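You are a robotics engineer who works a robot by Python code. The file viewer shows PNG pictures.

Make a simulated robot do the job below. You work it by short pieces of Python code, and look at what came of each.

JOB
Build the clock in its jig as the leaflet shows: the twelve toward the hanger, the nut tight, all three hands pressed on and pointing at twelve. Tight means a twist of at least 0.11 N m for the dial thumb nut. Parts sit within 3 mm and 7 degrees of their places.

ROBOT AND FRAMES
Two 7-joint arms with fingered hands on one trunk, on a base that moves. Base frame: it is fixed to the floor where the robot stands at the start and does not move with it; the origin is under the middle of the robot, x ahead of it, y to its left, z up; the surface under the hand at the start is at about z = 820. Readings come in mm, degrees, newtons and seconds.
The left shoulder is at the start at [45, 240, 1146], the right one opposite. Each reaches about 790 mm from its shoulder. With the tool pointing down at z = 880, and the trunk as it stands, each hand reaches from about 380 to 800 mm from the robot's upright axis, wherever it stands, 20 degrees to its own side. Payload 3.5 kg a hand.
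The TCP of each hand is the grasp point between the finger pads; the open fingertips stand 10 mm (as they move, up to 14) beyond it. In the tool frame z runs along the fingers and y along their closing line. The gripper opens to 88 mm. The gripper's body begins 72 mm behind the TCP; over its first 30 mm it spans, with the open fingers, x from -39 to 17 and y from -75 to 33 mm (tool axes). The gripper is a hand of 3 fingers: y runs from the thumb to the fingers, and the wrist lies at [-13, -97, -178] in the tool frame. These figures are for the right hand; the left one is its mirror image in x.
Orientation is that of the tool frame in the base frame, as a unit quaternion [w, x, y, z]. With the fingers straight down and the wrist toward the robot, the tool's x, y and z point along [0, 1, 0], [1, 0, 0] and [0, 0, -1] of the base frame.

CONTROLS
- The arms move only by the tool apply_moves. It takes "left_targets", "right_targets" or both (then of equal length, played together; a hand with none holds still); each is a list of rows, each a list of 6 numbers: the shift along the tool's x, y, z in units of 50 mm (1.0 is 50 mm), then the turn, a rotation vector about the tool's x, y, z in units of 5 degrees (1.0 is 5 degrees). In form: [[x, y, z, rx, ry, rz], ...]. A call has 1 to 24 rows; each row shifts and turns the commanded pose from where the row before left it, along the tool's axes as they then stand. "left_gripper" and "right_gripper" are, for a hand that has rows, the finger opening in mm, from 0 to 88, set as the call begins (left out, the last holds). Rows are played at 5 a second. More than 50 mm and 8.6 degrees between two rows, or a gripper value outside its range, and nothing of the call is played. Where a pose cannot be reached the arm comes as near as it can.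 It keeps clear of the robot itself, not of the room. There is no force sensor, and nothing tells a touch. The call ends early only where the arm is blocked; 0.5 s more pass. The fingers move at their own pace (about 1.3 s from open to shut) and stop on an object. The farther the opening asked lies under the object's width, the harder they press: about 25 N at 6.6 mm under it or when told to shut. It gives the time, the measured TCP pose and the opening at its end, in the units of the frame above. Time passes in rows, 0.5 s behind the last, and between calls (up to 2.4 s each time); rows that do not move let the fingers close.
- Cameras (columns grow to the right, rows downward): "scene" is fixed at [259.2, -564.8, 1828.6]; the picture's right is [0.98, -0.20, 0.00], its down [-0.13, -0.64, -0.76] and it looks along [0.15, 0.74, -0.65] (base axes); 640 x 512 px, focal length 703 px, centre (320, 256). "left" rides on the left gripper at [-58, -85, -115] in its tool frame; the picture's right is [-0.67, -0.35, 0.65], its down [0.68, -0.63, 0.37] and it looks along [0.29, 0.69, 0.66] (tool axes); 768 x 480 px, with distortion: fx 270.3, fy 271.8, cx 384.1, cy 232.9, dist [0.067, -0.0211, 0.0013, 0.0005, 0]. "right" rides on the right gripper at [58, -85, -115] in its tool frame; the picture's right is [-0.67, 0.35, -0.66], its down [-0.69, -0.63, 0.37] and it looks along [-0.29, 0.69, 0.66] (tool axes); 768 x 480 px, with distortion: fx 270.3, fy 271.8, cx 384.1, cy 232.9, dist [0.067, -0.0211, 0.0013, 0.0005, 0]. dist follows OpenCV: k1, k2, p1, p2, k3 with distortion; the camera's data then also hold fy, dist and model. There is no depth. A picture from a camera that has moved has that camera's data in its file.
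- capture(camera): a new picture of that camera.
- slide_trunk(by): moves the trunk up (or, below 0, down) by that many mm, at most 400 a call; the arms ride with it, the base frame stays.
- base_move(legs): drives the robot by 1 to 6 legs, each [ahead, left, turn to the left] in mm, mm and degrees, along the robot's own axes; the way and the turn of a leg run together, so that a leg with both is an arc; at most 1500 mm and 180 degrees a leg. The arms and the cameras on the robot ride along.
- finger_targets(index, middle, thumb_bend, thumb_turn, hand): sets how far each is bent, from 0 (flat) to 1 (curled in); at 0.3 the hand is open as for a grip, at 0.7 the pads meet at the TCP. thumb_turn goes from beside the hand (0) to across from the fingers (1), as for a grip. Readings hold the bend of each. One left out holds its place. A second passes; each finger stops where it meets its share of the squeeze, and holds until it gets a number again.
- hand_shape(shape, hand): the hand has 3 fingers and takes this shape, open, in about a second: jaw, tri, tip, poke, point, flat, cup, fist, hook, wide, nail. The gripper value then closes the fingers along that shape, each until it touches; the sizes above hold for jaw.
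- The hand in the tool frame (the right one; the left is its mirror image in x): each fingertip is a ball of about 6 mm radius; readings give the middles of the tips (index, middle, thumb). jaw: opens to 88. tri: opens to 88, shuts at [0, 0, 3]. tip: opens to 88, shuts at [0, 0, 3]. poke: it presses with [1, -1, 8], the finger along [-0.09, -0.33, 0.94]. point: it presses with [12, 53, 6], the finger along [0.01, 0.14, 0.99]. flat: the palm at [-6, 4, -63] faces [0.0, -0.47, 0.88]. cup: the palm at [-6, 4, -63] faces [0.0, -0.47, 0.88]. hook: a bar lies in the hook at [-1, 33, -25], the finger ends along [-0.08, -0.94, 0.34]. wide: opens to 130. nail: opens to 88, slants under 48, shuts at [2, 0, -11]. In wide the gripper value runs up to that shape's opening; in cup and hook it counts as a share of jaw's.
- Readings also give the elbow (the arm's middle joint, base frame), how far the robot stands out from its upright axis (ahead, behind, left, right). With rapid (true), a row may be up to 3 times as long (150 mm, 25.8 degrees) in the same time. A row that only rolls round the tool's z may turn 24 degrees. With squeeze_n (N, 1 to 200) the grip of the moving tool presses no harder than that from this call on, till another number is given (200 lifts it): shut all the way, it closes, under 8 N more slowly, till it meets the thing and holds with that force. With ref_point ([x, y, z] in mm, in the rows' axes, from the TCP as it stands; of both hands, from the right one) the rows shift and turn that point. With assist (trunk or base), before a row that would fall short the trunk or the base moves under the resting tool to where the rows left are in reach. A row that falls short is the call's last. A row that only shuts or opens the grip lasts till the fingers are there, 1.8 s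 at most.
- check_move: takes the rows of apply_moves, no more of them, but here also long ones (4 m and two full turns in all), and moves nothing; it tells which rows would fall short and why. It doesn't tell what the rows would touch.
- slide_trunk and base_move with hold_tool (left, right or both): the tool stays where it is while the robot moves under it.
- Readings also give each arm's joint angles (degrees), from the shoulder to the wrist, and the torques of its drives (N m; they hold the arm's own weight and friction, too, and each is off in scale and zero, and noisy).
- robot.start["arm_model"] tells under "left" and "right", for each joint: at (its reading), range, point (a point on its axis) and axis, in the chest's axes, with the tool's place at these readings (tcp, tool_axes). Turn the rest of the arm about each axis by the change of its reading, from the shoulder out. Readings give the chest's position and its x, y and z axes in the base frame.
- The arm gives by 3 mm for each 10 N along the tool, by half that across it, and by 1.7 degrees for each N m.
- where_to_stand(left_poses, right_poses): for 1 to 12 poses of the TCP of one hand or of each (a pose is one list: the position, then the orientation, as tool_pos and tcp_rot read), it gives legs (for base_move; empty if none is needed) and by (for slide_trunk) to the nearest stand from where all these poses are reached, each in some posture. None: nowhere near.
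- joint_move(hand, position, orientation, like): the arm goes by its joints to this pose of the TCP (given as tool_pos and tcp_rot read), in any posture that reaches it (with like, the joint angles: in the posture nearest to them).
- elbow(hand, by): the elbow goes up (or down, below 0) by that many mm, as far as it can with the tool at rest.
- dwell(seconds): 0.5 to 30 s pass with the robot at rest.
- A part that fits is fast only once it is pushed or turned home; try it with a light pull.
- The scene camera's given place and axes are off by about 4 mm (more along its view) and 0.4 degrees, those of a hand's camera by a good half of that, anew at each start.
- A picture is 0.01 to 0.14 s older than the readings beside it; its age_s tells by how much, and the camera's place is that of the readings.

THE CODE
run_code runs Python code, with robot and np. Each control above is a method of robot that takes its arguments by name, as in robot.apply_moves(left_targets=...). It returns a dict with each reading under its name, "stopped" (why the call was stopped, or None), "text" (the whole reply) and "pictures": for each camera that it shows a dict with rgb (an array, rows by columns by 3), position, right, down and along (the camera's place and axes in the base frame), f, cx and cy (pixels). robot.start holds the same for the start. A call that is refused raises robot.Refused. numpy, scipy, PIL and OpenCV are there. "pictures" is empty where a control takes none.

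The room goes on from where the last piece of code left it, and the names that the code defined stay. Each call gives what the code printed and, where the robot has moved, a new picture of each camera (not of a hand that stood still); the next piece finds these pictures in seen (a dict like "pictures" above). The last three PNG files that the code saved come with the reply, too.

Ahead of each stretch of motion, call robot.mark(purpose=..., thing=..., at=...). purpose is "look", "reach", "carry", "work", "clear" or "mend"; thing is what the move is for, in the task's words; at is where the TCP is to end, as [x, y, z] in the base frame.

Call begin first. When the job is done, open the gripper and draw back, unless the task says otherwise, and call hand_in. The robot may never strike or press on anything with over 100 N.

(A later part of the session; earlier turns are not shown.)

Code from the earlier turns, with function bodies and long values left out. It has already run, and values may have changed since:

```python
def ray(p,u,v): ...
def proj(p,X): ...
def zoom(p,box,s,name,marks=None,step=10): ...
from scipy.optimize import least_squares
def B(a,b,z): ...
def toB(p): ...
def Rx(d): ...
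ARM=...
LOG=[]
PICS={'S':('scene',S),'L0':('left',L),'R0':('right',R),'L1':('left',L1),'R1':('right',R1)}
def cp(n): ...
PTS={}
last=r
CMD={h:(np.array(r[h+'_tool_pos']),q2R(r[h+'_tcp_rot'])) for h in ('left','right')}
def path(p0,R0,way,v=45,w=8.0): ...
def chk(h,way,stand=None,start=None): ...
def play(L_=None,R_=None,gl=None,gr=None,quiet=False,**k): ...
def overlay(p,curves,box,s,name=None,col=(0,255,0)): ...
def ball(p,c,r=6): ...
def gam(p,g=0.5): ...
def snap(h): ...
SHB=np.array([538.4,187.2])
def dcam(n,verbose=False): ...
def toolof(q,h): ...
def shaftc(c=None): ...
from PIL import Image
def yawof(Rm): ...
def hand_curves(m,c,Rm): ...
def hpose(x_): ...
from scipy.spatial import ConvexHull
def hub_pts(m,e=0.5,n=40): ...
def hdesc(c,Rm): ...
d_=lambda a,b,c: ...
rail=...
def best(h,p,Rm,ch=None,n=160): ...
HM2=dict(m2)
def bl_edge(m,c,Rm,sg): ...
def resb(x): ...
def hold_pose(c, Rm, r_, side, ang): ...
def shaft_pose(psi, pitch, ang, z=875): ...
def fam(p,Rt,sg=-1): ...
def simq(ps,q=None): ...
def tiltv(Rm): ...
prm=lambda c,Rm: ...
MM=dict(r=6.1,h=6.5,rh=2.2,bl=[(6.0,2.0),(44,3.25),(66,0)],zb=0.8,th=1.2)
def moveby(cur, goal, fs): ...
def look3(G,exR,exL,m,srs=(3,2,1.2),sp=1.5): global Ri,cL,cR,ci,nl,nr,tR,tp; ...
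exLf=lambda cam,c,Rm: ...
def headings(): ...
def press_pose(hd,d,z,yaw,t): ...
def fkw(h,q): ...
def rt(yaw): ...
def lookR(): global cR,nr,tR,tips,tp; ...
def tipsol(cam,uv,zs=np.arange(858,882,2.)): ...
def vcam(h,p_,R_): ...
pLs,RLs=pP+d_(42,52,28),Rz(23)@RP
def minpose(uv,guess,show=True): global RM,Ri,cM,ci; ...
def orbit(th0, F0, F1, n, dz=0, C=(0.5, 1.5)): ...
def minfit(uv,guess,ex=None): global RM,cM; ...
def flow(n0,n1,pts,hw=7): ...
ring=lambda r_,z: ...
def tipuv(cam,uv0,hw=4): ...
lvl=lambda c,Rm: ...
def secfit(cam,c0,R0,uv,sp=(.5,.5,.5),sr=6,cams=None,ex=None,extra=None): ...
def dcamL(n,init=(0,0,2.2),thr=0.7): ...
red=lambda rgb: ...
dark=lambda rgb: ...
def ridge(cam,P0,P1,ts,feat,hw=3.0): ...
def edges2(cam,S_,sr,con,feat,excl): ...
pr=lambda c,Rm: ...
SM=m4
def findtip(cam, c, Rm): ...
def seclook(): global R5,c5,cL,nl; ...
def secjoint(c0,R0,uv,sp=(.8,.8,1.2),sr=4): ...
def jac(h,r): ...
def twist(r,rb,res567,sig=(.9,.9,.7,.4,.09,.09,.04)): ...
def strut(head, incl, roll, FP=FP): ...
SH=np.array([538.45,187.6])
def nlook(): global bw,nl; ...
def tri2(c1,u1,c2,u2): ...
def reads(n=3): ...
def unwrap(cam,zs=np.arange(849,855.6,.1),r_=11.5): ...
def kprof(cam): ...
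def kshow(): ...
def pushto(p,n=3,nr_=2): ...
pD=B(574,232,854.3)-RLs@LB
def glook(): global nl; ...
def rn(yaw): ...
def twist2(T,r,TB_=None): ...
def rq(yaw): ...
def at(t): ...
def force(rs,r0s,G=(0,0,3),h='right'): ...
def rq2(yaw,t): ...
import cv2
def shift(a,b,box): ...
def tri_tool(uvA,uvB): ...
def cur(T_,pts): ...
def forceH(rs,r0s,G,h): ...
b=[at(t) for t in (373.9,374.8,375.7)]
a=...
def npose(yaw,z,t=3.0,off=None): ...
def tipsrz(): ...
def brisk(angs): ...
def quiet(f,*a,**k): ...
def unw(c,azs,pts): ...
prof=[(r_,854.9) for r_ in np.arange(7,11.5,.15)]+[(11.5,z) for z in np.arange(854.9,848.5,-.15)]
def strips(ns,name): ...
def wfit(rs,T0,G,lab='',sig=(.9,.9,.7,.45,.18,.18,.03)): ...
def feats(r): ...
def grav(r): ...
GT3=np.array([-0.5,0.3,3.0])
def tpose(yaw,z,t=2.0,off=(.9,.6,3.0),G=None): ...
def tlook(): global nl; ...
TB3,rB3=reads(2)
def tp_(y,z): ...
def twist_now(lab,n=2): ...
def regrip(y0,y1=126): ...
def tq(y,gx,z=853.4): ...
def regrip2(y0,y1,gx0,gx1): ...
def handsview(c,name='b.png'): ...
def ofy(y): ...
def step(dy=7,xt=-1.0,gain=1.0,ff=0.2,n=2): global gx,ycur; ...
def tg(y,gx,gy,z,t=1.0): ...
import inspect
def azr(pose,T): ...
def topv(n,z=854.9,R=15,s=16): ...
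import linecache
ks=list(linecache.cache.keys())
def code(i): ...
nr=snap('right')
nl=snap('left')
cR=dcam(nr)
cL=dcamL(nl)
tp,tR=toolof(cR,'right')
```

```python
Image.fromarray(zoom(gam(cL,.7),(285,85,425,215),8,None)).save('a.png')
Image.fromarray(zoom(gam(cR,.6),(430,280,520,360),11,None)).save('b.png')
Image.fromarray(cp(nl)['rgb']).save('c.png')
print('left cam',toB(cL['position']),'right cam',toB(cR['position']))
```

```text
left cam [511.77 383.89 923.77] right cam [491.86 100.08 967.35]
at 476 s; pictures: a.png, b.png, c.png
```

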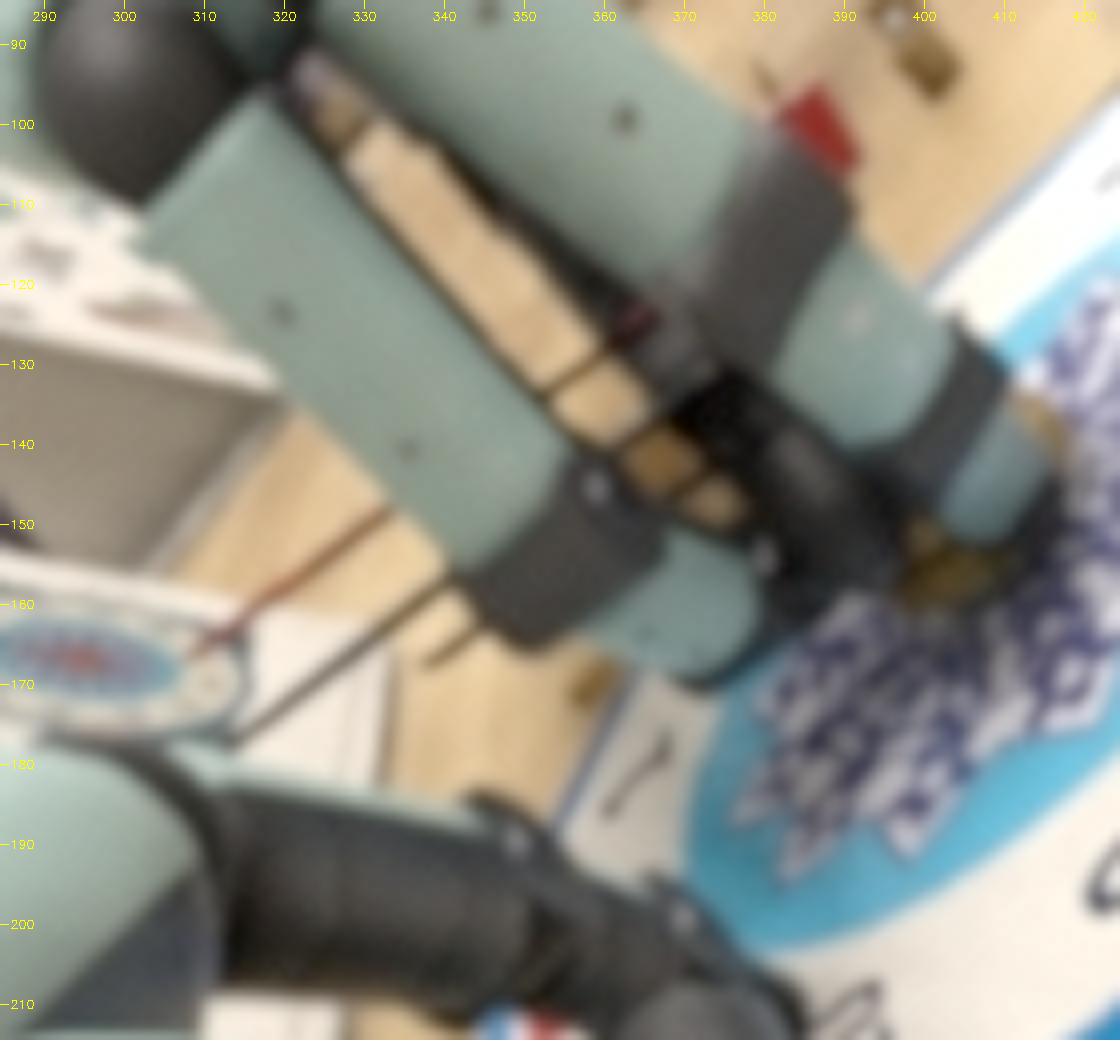

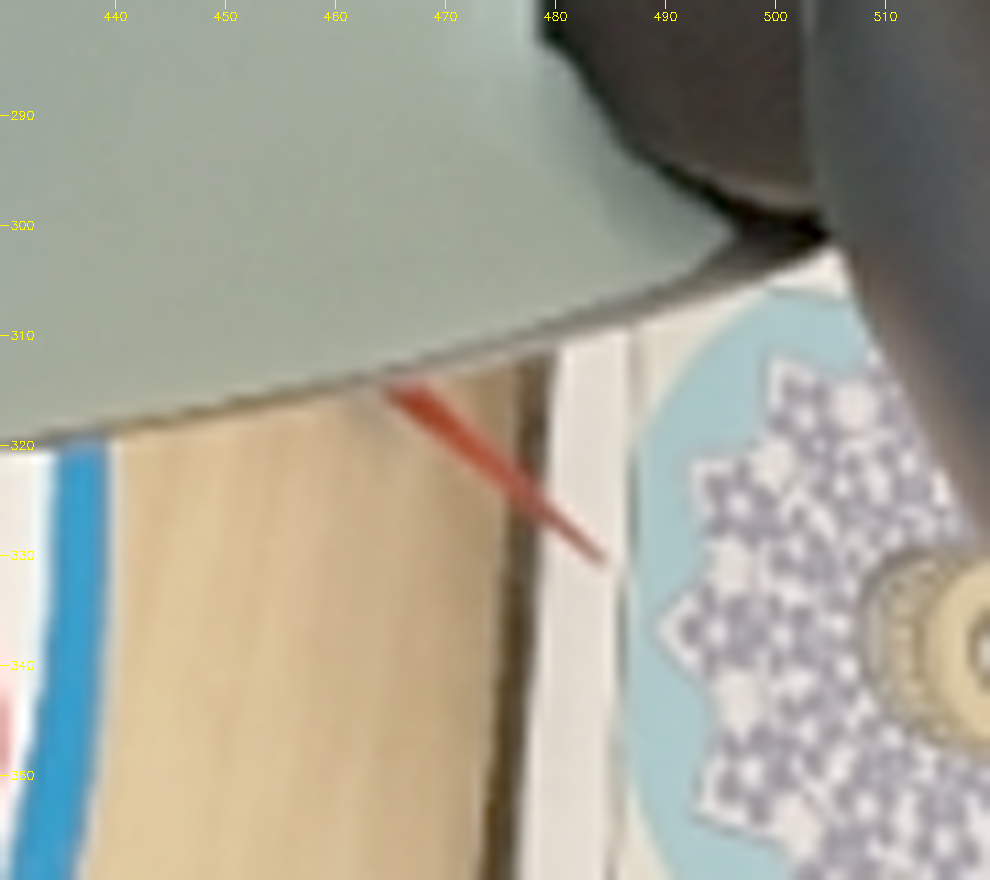

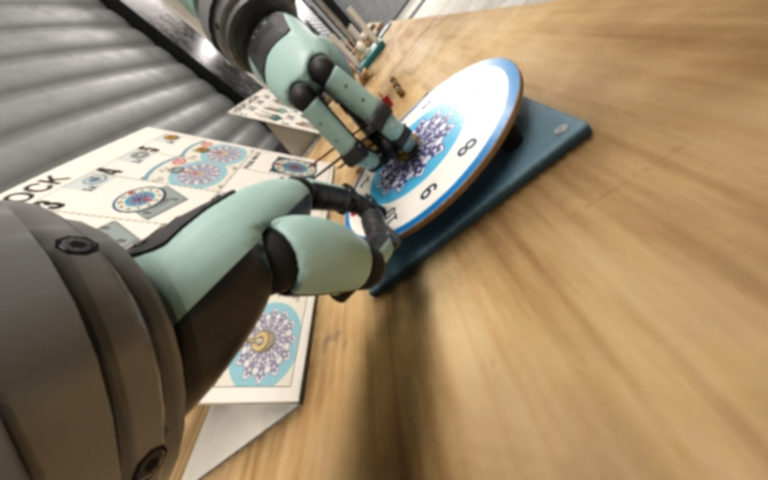

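```python
def hullres(cam,m,c,Rm,uvs):
    hp=proj(cam,hub_pts(m,n=72)@Rm.T+c);h_=ConvexHull(hp);E=h_.equations
    return np.array([(E[:,:2]@np.array(u)+E[:,2]).max() for u in uvs])
def lineres(cam,c,Rm,zb,L,uvs):
    P_=proj(cam,np.array([c+Rm@[t,0,zb] for t in np.linspace(0,L+6,60)]));o=[]
    for u in uvs:
        i=min(len(P_)-2,np.argmin(np.linalg.norm(P_-u,axis=1)));t_=P_[i+1]-P_[i];t_/=np.linalg.norm(t_);o.append(t_[0]*(u[1]-P_[i][1])-t_[1]*(u[0]-P_[i][0]))
    return np.array(o)
def pfit(x0,f,pri=(3,3,5,20,20,12)):
    x0=np.array(x0,float);s=least_squares(lambda x:np.r_[f(*hpose(x)),(x-x0)/np.array(pri)],x0,loss='soft_l1',jac='3-point')
    sd=np.sqrt(np.diag(np.linalg.inv(s.jac.T@s.jac)));c,Rm=hpose(s.x);print(hdesc(c,Rm),'\n  x',s.x.round(1),'sd',sd.round(1),'res',s.fun[:-6].round(1));return c,Rm
pj=lambda cam,c,Rm,P:proj(cam,c+Rm@np.array(P,float))[0]
fS=lambda c,Rm:np.r_[(pj(cR,c,Rm,[69,0,.9])-[484.7,330.9])/.7,(pj(cL,c,Rm,[69,0,.9])-[307.5,167.3])/1.2,lineres(cL,c,Rm,.9,69,np.array([(333,148.7),(353,133.3)]))/.5,
   lineres(cR,c,Rm,.9,69,np.array([(400.5,258.7),(470,318.5)]))/.5,(pj(cR,c,Rm,[0,0,SM['h']])-[390.3,238.4])/.7,hullres(cR,SM,c,Rm,[(370.4,241),(373,251),(379,256),(388,224.8),(402.2,240),(398,228.5)])/.5,hullres(cL,SM,c,Rm,[(386.5,95.3),(391.8,104.5),(382.5,98.5)])/.8]
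cS_,RS_=pfit([533,190,882,3,-20,0],fS)
fM=lambda c,Rm:np.r_[lineres(cL,c,Rm,.8,66,np.array([(315,177.2),(340,157.3),(361.5,141.3)]))/.5,(pj(cL,c,Rm,[66,0,.8])-[312,179.5])/2.5,(pj(cR,c,Rm,[0,0,MM['h']])-[389,256.3])/.8,hullres(cR,MM,c,Rm,[(371.6,254),(373,261),(378.5,268)])/.6]
cM_,RM_=pfit([538,188,875,3,-20,0],fM)
fH=lambda c,Rm:np.r_[lineres(cL,c,Rm,1,45.5,np.array([(345,162.5),(369,146.5),(373,143.3)]))/.5,(pj(cL,c,Rm,[45,0,1])-[337.3,168.3])/1.0,hullres(cR,HM2,c,Rm,[(362.7,262),(364.5,268),(369,273),(373,274.5),(364,255)])/.6]
cH_,RH_=pfit([538.5,188,868,3,-20,0],fH)
for nm,m,c,Rm in (('H',HM2,cH_,RH_),('M',MM,cM_,RM_),('S',SM,cS_,RS_)):print(nm,'foot',toB(c).round(1),'top',toB(c+Rm[:,2]*m['h']).round(1))
cv_=hand_curves(SM,cS_,RS_)[:3]+hand_curves(MM,cM_,RM_)+hand_curves(HM2,cH_,RH_)[:3]
dT=tp-CMD['right'][0];TIPS=np.array([[414.0, 380.0, 855.0], [438.0, 377.0, 859.0], [424.0, 383.0, 863.0]])+dT;print([toB(t).round(1) for t in TIPS], (TIPS-tp)@tR)
Image.fromarray(overlay(gam(cR,.5),cv_+[ball(cR,t,5.5) for t in TIPS],(325,210,425,315),11)).save('a.png')
Image.fromarray(overlay(gam(cL,.6),cv_+[ball(cL,t,5.5) for t in TIPS],(295,85,435,195),8)).save('b.png')
```

```text
foot [530.46 188.94 882.69] heading -2.7 blade rise 9.8 axis [-0.18 -0.18  0.97] 
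  x [530.5 188.9 882.7  -2.7  -9.8  11. ] sd [0.4 0.6 0.5 1.1 1.  4.8] res [ 3.8  2.7  1.8  0.9  1.5  0.3  0.   0.8  0.  -1.1 -0.5  1.   1.2  0.8  0.9  3.4  0.1  1.  -5. ]
foot [537.57 188.76 876.18] heading 1.5 blade rise 11.2 axis [-0.19 -0.15  0.97] 
  x [537.6 188.8 876.2   1.5 -11.2   8.2] sd [ 0.5  1.   0.5  4.5  1.2 13.1] res [-0.2  0.8 -0.4 -0.  -0.1 -0.1 -2.5  1.1 -0.4 -0.6]
foot [537.61 188.96 868.91] heading 14.0 blade rise 17.3 axis [-0.27 -0.16  0.95] 
  x [537.6 189.  868.9  14.  -17.3   5. ] sd [ 0.4  0.8  0.4 16.2  3.5 11.9] res [ 0.3 -0.4  0.3  0.1 -0.5 -0.4 -0.3  0.3  0.2  1. ]
H foot [537.6 189.  868.9] top [535.8 187.9 875.6]
M foot [537.6 188.8 876.2] top [536.4 187.8 882.5]
S foot [530.5 188.9 882.7] top [529.  187.4 890.8]
[array([534. , 195. , 853.5]), array([555.1, 183.1, 857.5]), array([544.4, 194. , 861.5])] [[11.48  8.19  4.92]
 [-9.41 -3.81  0.41]
 [ 1.14  7.32 -3.16]]
at 476 s; pictures: a.png, b.png
```

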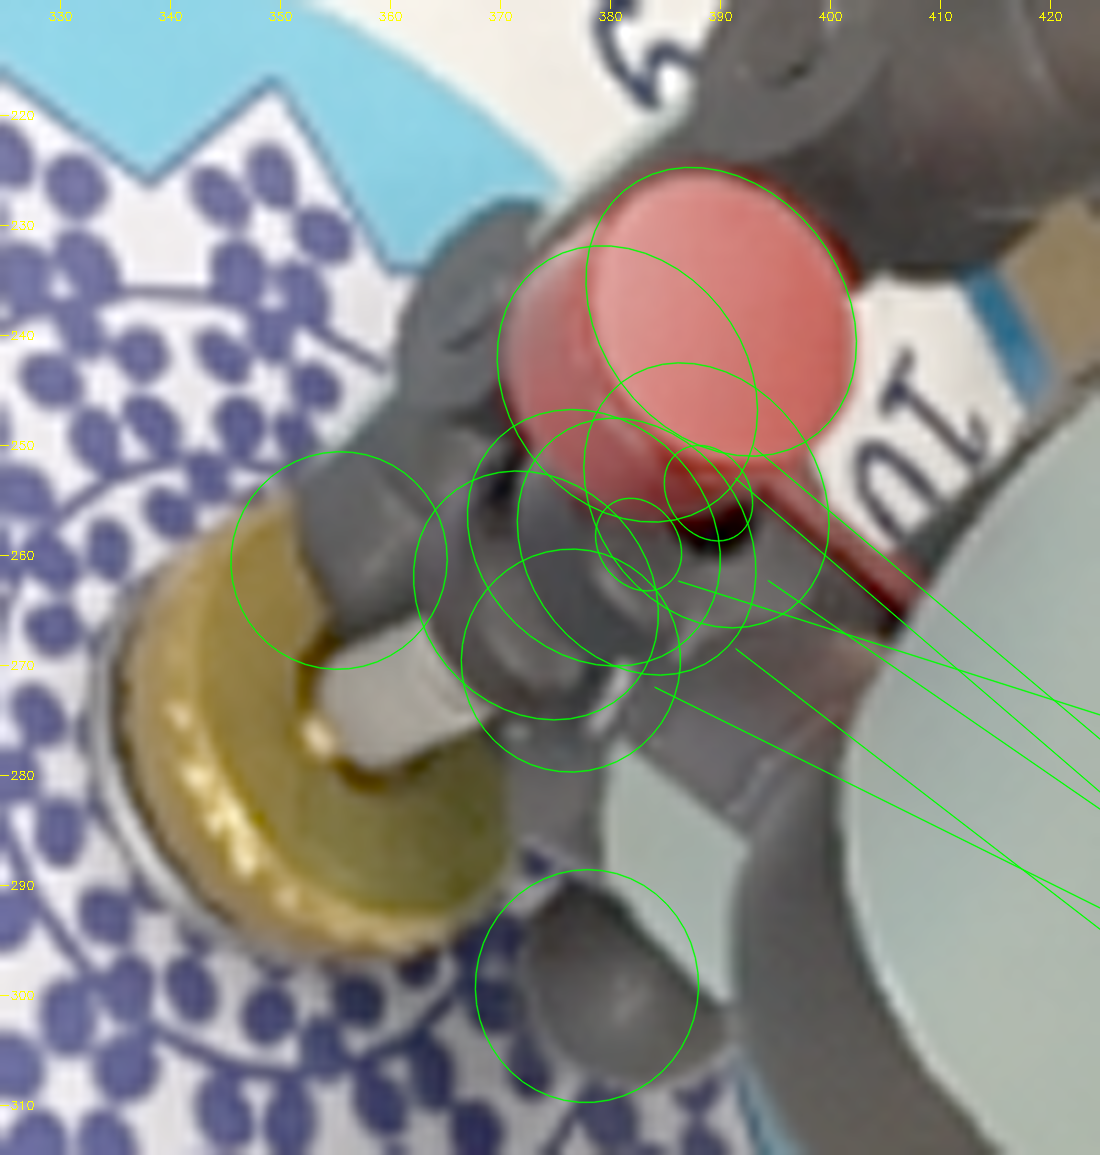

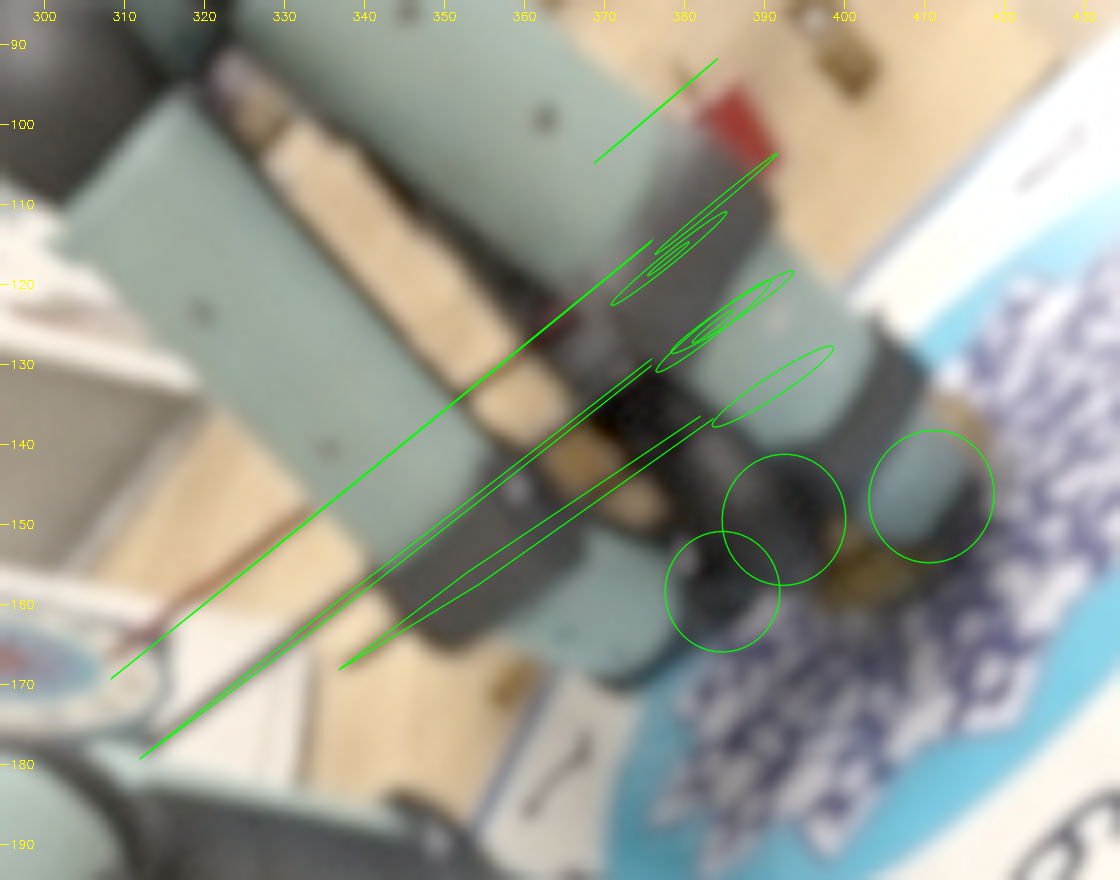

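```python
for k,v in PTS.items(): print(k,toB(v).round(1))
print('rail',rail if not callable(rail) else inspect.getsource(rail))
Image.fromarray(gam(cp('R131'),.7)['rgb']).save('a.png')
Image.fromarray(cv2.resize(gam(cp('R17'),.7)['rgb'],None,fx=1.6,fy=1.6)).save('b.png')
Image.fromarray(cv2.resize(gam(cp('R16'),.7)['rgb'],None,fx=1.6,fy=1.6)).save('c.png')
```

```text
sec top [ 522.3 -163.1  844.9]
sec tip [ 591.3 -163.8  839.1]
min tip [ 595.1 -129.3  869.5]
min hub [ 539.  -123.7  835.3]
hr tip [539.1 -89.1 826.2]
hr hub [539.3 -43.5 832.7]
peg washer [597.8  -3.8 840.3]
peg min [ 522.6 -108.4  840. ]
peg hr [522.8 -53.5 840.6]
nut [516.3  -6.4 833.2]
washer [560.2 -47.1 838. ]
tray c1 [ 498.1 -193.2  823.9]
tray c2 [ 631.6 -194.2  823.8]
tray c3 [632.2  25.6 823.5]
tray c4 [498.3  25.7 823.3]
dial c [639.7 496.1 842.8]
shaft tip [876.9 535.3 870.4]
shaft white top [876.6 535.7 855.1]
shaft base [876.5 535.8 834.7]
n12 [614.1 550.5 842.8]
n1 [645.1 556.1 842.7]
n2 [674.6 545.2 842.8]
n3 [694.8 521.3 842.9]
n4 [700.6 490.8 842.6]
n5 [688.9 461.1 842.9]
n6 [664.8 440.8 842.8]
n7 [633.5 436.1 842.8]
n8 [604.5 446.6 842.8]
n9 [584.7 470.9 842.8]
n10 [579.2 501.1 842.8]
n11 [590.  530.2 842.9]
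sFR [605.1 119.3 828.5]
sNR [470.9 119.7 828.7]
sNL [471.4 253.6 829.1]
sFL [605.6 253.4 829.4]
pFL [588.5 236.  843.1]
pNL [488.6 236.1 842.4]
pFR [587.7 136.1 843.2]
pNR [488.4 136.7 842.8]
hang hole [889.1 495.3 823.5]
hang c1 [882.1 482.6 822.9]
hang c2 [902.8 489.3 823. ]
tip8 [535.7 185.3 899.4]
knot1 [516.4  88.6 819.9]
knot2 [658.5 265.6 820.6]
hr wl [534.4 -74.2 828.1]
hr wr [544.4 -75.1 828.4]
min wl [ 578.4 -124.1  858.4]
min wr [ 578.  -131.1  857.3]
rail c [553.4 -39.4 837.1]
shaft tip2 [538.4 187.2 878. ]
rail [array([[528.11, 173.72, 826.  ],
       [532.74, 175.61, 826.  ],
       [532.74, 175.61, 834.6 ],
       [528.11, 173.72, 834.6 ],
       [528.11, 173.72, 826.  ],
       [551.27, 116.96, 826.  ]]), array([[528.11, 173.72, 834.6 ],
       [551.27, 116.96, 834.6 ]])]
at 476 s; pictures: a.png, b.png, c.png
```

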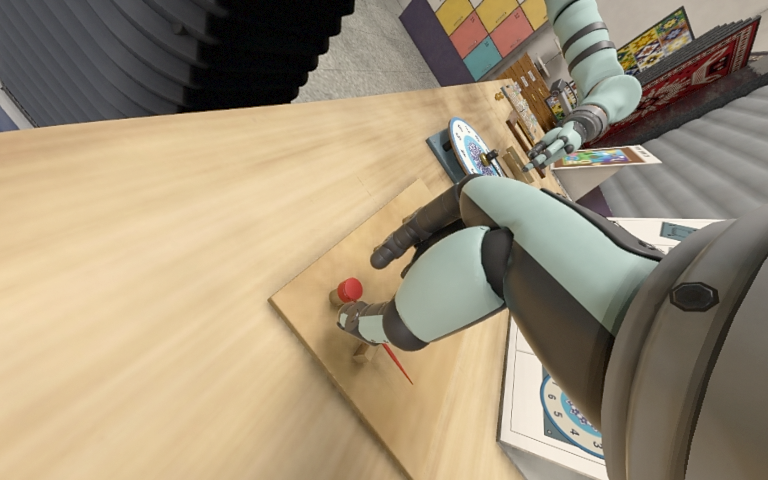

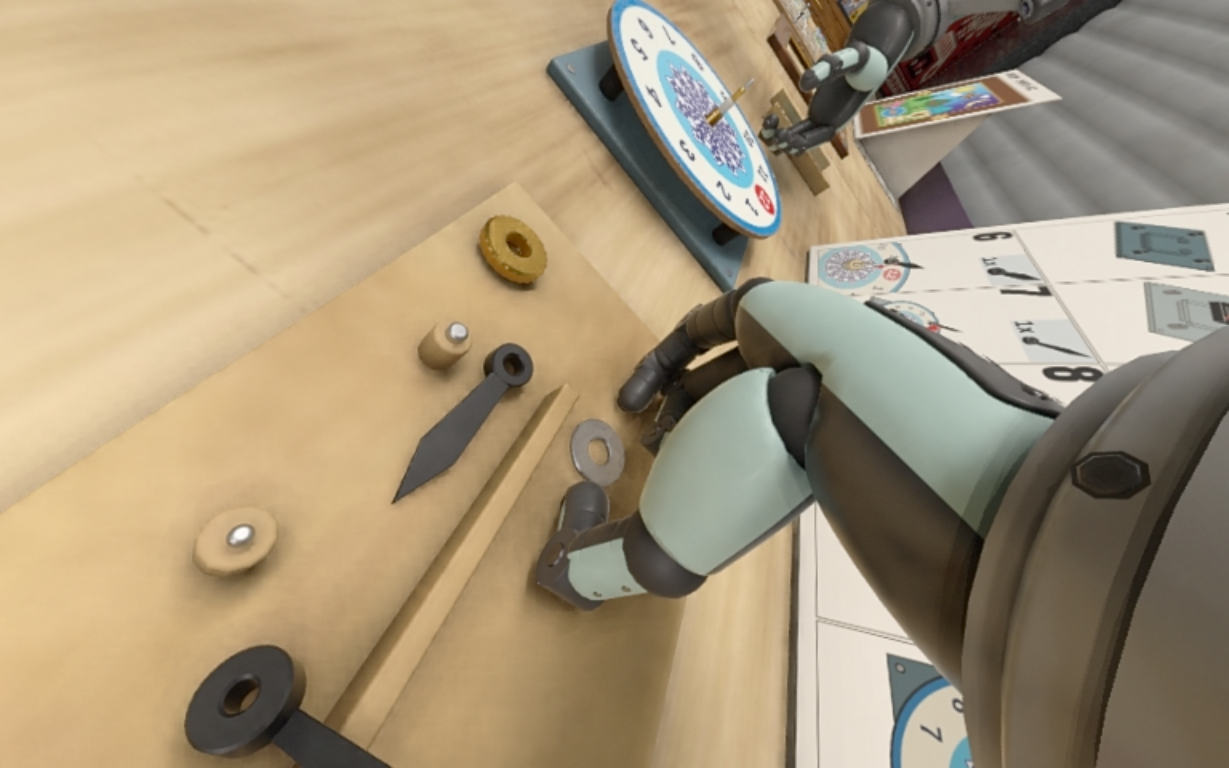

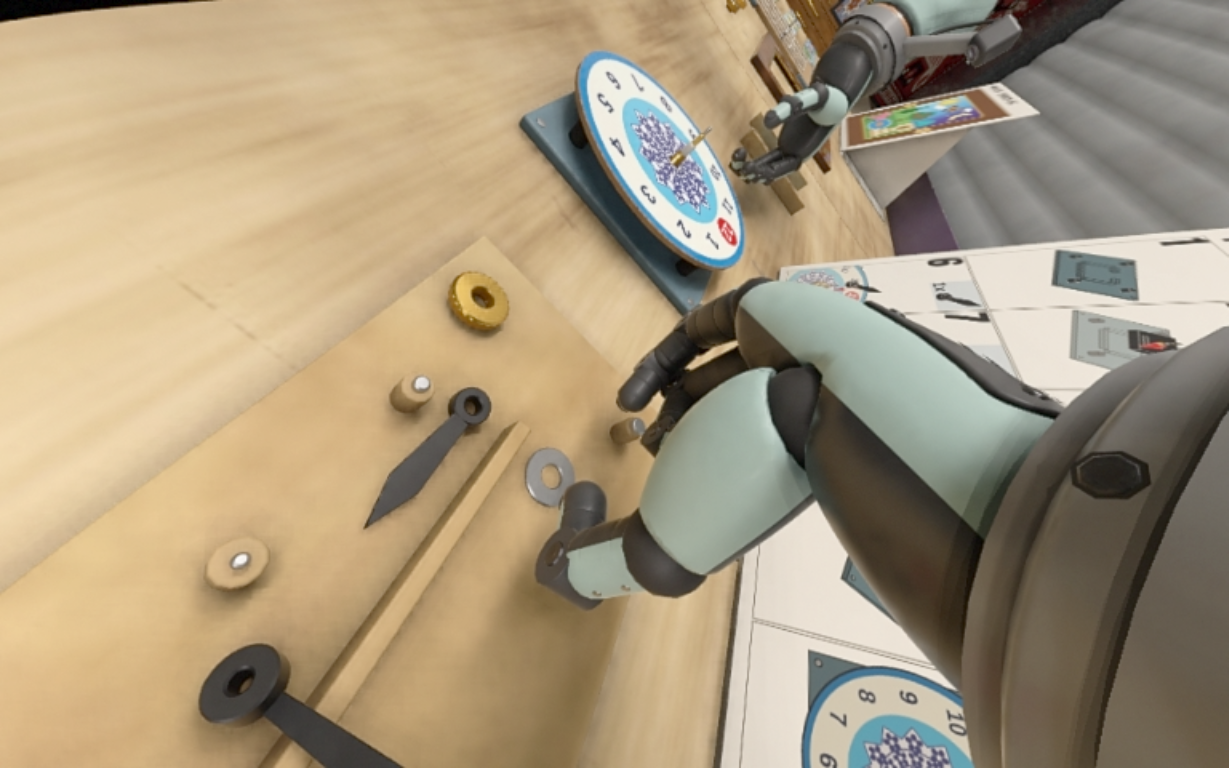

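```python
a=prof(cR,tp,tR,15,yr=(-70,60),zr=(-80,15),s=6)
b=prof(cR,tp,tR,6,yr=(-70,60),zr=(-80,15),s=6)
Image.fromarray(np.hstack([a,b])).save('a.png')
print('cap centre in tool',tR.T@(cS_+RS_[:,2]*4.2-tp))
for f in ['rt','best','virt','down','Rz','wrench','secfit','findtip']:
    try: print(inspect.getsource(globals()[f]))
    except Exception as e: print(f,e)
print('left CMD',toB(CMD['left'][0]),'axes',toB(CMD['left'][1][:,1]),toB(CMD['left'][1][:,2]),'pLs',toB(pLs),'pD',toB(pD))
Image.fromarray(cv2.resize(gam(robot.capture(camera='scene')['pictures']['scene'],.8)['rgb'][150:450,130:480],None,fx=3.4,fy=3.4,interpolation=cv2.INTER_CUBIC)).save('b.png')
```

```text
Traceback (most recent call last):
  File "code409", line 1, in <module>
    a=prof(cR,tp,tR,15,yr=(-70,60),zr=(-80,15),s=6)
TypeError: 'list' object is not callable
at 476 s; pictures: none, as the robot has not moved
```

```python
s_=''.join(linecache.cache['code199'][2]);exec(s_[:s_.index('p89,R89')].replace('def rect(','def side_view('))
a=side_view(cR,tp,tR,15,yr=(-70,60),zr=(-80,15),s=6)
b=side_view(cR,tp,tR,6,yr=(-70,60),zr=(-80,15),s=6)
Image.fromarray(np.hstack([a,b])).save('a.png')
print('cap centre in tool',tR.T@(cS_+RS_[:,2]*4.2-tp))
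print('left CMD',toB(CMD['left'][0]),'axes',toB(CMD['left'][1][:,1]),toB(CMD['left'][1][:,2]),'pLs',toB(pLs),'pD',toB(pD))
Image.fromarray(cv2.resize(gam(robot.capture(camera='scene')['pictures']['scene'],.8)['rgb'][150:450,130:480],None,fx=3.4,fy=3.4,interpolation=cv2.INTER_CUBIC)).save('b.png')
```

```text
cap centre in tool [ 16.     2.6  -28.51]
left CMD [578.73 284.6  835.98] axes [ 0.14 -0.96  0.24] [ 0.03 -0.24 -0.97] pLs [600.89 309.77 869.5 ] pD [578.73 284.6  841.48]
at 476 s; pictures: a.png, b.png
```

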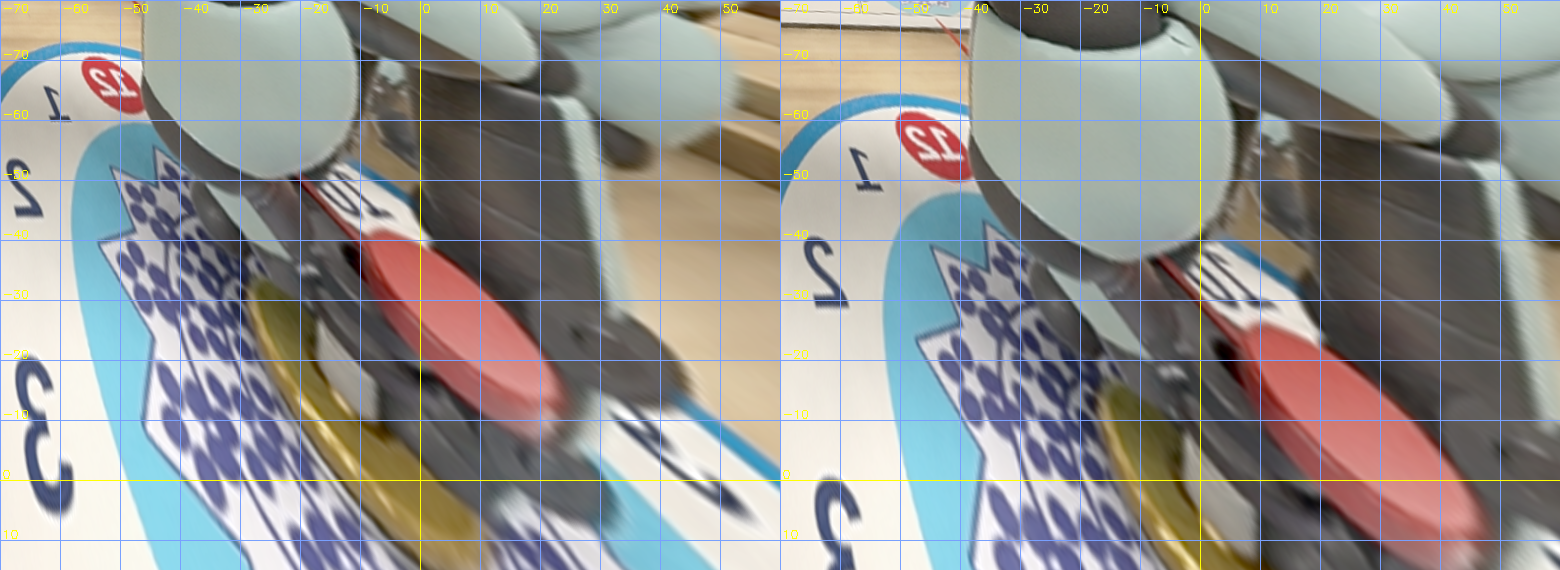

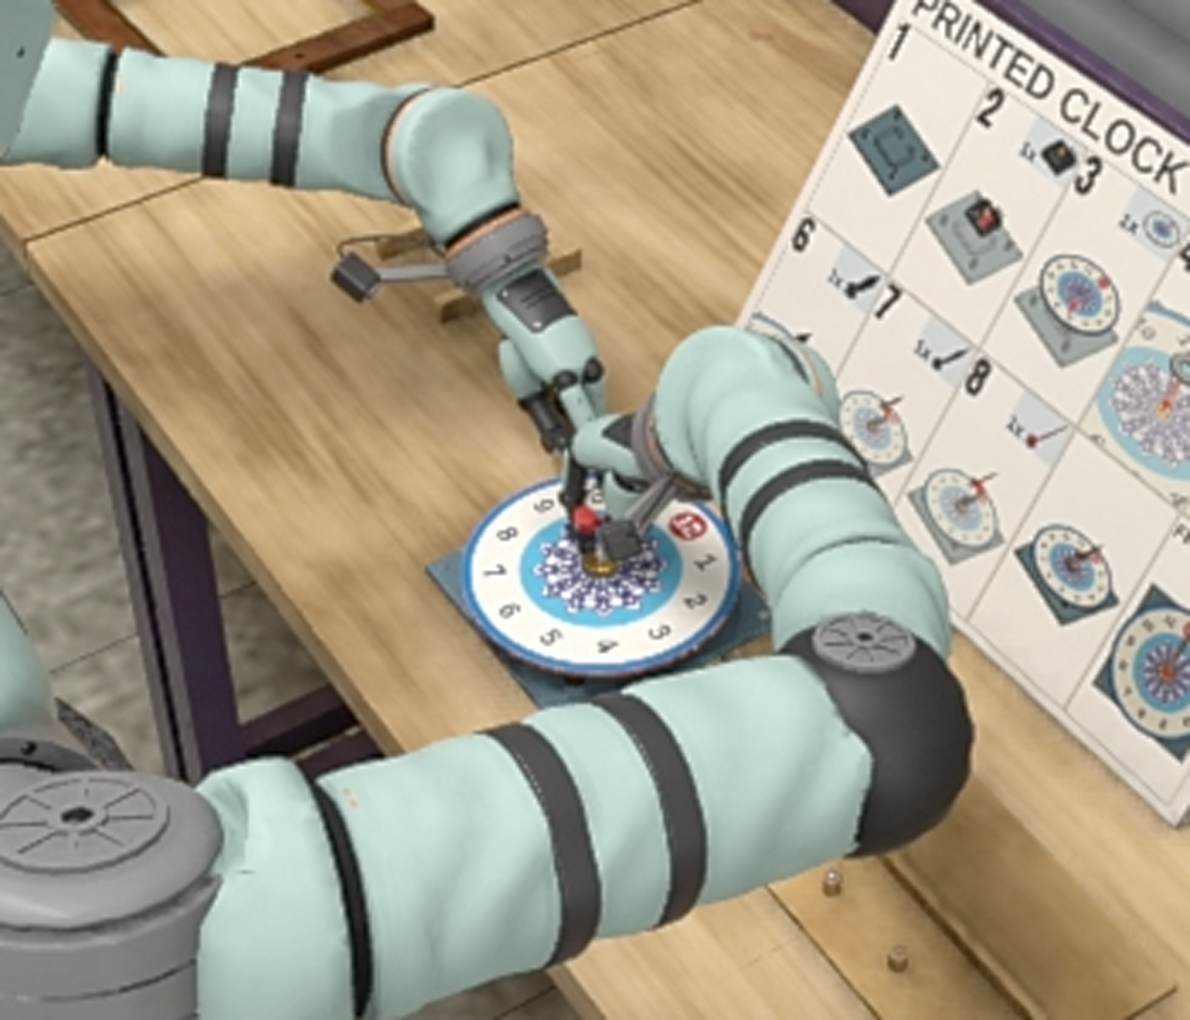

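```python
seen_=set()
for r in LOG:
    for h in ('left','right'):
        if r.get(h+'_shape')=='tip':
            k=(h,round(r[h+'_gripper_width']/6))
            if k not in seen_: seen_.add(k);print(r['t'],h,r[h+'_gripper_width'],r[h+'_fingertips'])
ns=snap('scene');sc_=cp(ns)
def on_plane(cam,uv,n,P):
    o,d=ray(cam,*uv);return o+d*((P-o)@n)/(d@n)
bl=toB(on_plane(sc_,(348,247),np.array([0,0,1.]),B(0,0,821)));br=toB(on_plane(sc_,(481,388),np.array([0,0,1.]),B(0,0,821)))
tl=toB(on_plane(sc_,(402,140),d_(0,1,0),B(*bl)));tr_=toB(on_plane(sc_,(563,241),d_(0,1,0),B(*br)));print('leaflet',bl,br,tl,tr_)
def Lori(tilt,hd=-2.7,roll=0):
    y=d_(np.sin(np.radians(hd)),-np.cos(np.radians(hd)),0);a=d_(np.cos(np.radians(hd)),np.sin(np.radians(hd)),0)
    z=-a*np.sin(np.radians(tilt))-np.array([0,0,np.cos(np.radians(tilt))]);return np.c_[np.cross(y,z),y,z]@Rx(roll)
PNd=cS_+RS_@[55,0,.9];print('needle point',toB(PNd))
for t_ in (20,27,33):
  for ro in (0,10,-10):
    R_=Lori(t_,roll=ro);p_=PNd+[0,0,1.2]-R_@np.array([0,0,3.])
    print(t_,ro,'y',toB(R_[:,1]).round(2),'wrist',toB(p_+R_@[13,-97,-178]).round(),best('left',p_,R_))
print(ARM['left']['rng'].T,last['left_joint angles'])
```

```text
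274.2 right 77.6 [[0.5, 46.9, 2.9], [-7.2, -2.3, -39.1], [0.7, -48.6, 1.3]]
276.6 right 21.0 [[0.0, 17.1, 3.2], [-6.8, -2.8, -39.9], [-0.6, -17.0, 3.6]]
281.4 right 11.5 [[-0.2, 12.2, 2.2], [-6.8, -2.8, -39.9], [0.3, -12.9, 2.4]]
283.8 right 0.0 [[2.3, 5.2, 4.2], [-7.1, -3.2, -45.6], [0.0, -3.4, 3.2]]
294.5 right 7.8 [[0.0, 12.0, 4.7], [-6.6, -3.0, -39.2], [0.4, -11.2, 3.4]]
298.6 right 19.4 [[0.5, 15.5, 4.5], [-6.3, -3.0, -40.0], [0.3, -17.1, 1.7]]
357.7 right 27.9 [[0.8, 19.2, 2.6], [-7.4, -3.3, -39.2], [-0.2, -19.4, 1.8]]
leaflet [746.31 337.16 821.  ] [ 718.05 -116.81  821.  ] [ 875.82  337.16 1053.4 ] [ 835.72 -116.81 1112.28]
needle point [584.44 186.2  892.88]
20 0 y [-0.05 -1.    0.  ] wrist [ 663.  280. 1060.] 30 [70, 28, -39, 57, 134, -114, -14] ez1040         | 55 [84, 38, -77, 57, -76, 91, 94] ez1112
20 10 y [-0.11 -0.98 -0.16] wrist [ 666.  247. 1073.] 35 [71, 21, -31, 54, 127, -129, -4] ez1037          | 52 [88, 33, -78, 54, -86, 97, 95] ez1121
20 -10 y [ 0.01 -0.99  0.16] wrist [ 658.  310. 1041.] 38 [61, 20, -14, 58, 126, -126, -9] ez993           | 57 [80, 41, -74, 59, -67, 86, 92] ez1100
27 0 y [-0.05 -1.    0.  ] wrist [ 683.  279. 1049.] 30 [70, 18, -21, 44, 131, -134, -4] ez1031          | 43 [93, 32, -100, 45, -53, 95, 84] ez1139
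27 10 y [-0.13 -0.98 -0.15] wrist [ 688.  246. 1062.] 27 [75, 17, -29, 40, 131, -137, -3] ez1054          | 38 [89, 27, -82, 40, -85, 108, 86] ez1117
27 -10 y [ 0.03 -0.99  0.15] wrist [ 675.  309. 1032.] 33 [65, 18, -14, 48, 131, -130, -6] ez1009          | 47 [90, 36, -98, 49, -44, 90, 82] ez1131
33 0 y [-0.05 -1.    0.  ] wrist [ 698.  278. 1039.] 25 [76, 15, -20, 30, 133, -139, -5] ez1055          | 28 [87, 25, -82, 30, -77, 114, 79] ez1102
33 10 y [-0.14 -0.98 -0.15] wrist [ 704.  245. 1051.] 11 [94, 13, -116, 13, -151, -125, -28] ez1105       | 11 [91, 14, -89, 13, -87, 127, 66] ez1103
33 -10 y [ 0.05 -0.99  0.15] wrist [ 689.  308. 1022.] 30 [69, 17, -14, 37, 134, -134, -5] ez1028          | 36 [89, 31, -100, 38, -46, 101, 79] ez1116
[[ -66.  -23. -147.    2. -164. -164. -172.]
 [ 170.  147.  147.  144.  164.  164.  172.]] [53.6, 56.3, -53.4, 82.2, -76.7, 61.6, 92.9]
at 476 s; pictures: none, as the robot has not moved
```

```python
RLn=Lori(27,roll=-3);GL=np.array([0,0,3.])
pc,Rc=CMD['right'];pl,Rl=CMD['left']
Rs=[(pc+d_(1.5,-.1,0),Rc),(pc+d_(3.5,-.2,0),Rc),(pc+d_(5.2,-.3,0),Rc)]
pSt=B(614,266,917)
Ls=[(pl,Rl),(pl,Rl),(pl+[0,0,2.5],Rl),(pl+[0,0,7],Rl),(pl+d_(2,2,18),Rl)]+path(pl+d_(2,2,18),Rl,[(pSt,RLn)],v=18,w=7)
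for p_,R_ in Ls: print(toB(p_).round(0),toB(p_+R_@[-12,53,6]).round(0))
chk('left',Ls)
```

```text
[579. 285. 836.] [574. 231. 843.]
[579. 285. 836.] [574. 231. 843.]
[579. 285. 838.] [574. 231. 845.]
[579. 285. 843.] [574. 231. 850.]
[581. 287. 854.] [576. 233. 861.]
[587. 282. 867.] [581. 228. 872.]
[594. 278. 879.] [586. 225. 884.]
[601. 274. 892.] [590. 221. 896.]
[607. 270. 904.] [595. 217. 907.]
[614. 266. 917.] [599. 213. 920.]
every row is in reach
left fingertips at the last pose, as now bent (base frame): [[478.0, 422.0, 924.0], [492.0, 494.0, 955.0], [473.0, 452.0, 944.0]]
at 476 s; pictures: scene
```

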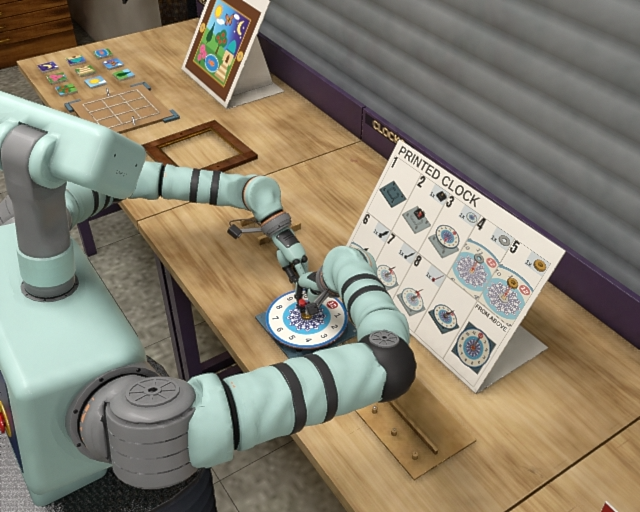

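```python
robot.mark(purpose="mend",thing="second hand (lies loose on the lifted hubs)",at=[float(v) for v in PNd])
play(L_=Ls,R_=Rs)
wfit([last],TB3.mean(0)+grav(last)-grav(rB3),GT3,'right')
lookR();nl=snap('left')
Image.fromarray(overlay(gam(cR,.5),cv_,(325,210,505,345),6)).save('a.png')
Image.fromarray(cv2.resize(gam(cp(nl),.7)['rgb'][60:400,230:620],None,fx=3,fy=3,interpolation=cv2.INTER_CUBIC)).save('b.png')
```

```text
t 479.1 chest [22.1, 128.1, 1149.4]
left [468.5 477.  914.8] B [614.   264.62 914.8 ] err [ 0.52 -1.28 -2.2 ] rot err [-0.14 -0.22 -0.02] w 0.2 
   q [86.0, 30.2, -77.9, 24.2, -83.9, 120.5, 65.3] el [244.5, 520.1, 1116.5] tips [[-11.7, 52.0, 0.2], [7.0, -5.3, -48.2], [-15.4, 26.1, -22.2]]
right [430.9 381.7 865.5] B [543.18 190.59 865.5 ] err [-1.89  3.2   5.92] rot err [0.72 0.76 0.01] w 1.6 
   q [86.6, 28.7, -83.7, 78.5, 119.5, -48.3, -22.2] el [454.7, 10.9, 1111.4] tips [[7.4, 6.1, 2.8], [-8.2, -6.0, -4.1], [-0.8, 10.0, -6.4]]
right dtau [-8.01  1.78 -7.08 -1.46 -1.29 -2.12 -0.37] F [  0.9  -4.9 -16.1] twist cw -0.214 +- 0.064 chi [ 0.8 -0.5 -0.4 -0.1 -0.2 -0.2  0.1  0.1  0.1]
R212 dial seen at [538.65 185.37 848.48] twelve 0.39 tilt [0.28 0.3 ] n 15 rms 0.25
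R212 PT [543.09 192.2  860.51] idx [535.56 198.13 860.96] thumb [543.71 201.86 870.28] shaft in tool [ 4.74 -4.6   2.84] cmd-true [ 0.62 -5.17 -3.93] yaw 91.2 w 1.6 [[7.4, 6.1, 2.8], [-8.2, -6.0, -4.1], [-0.8, 10.0, -6.4]]
at 479 s; pictures: scene, right, left, a.png, b.png
```

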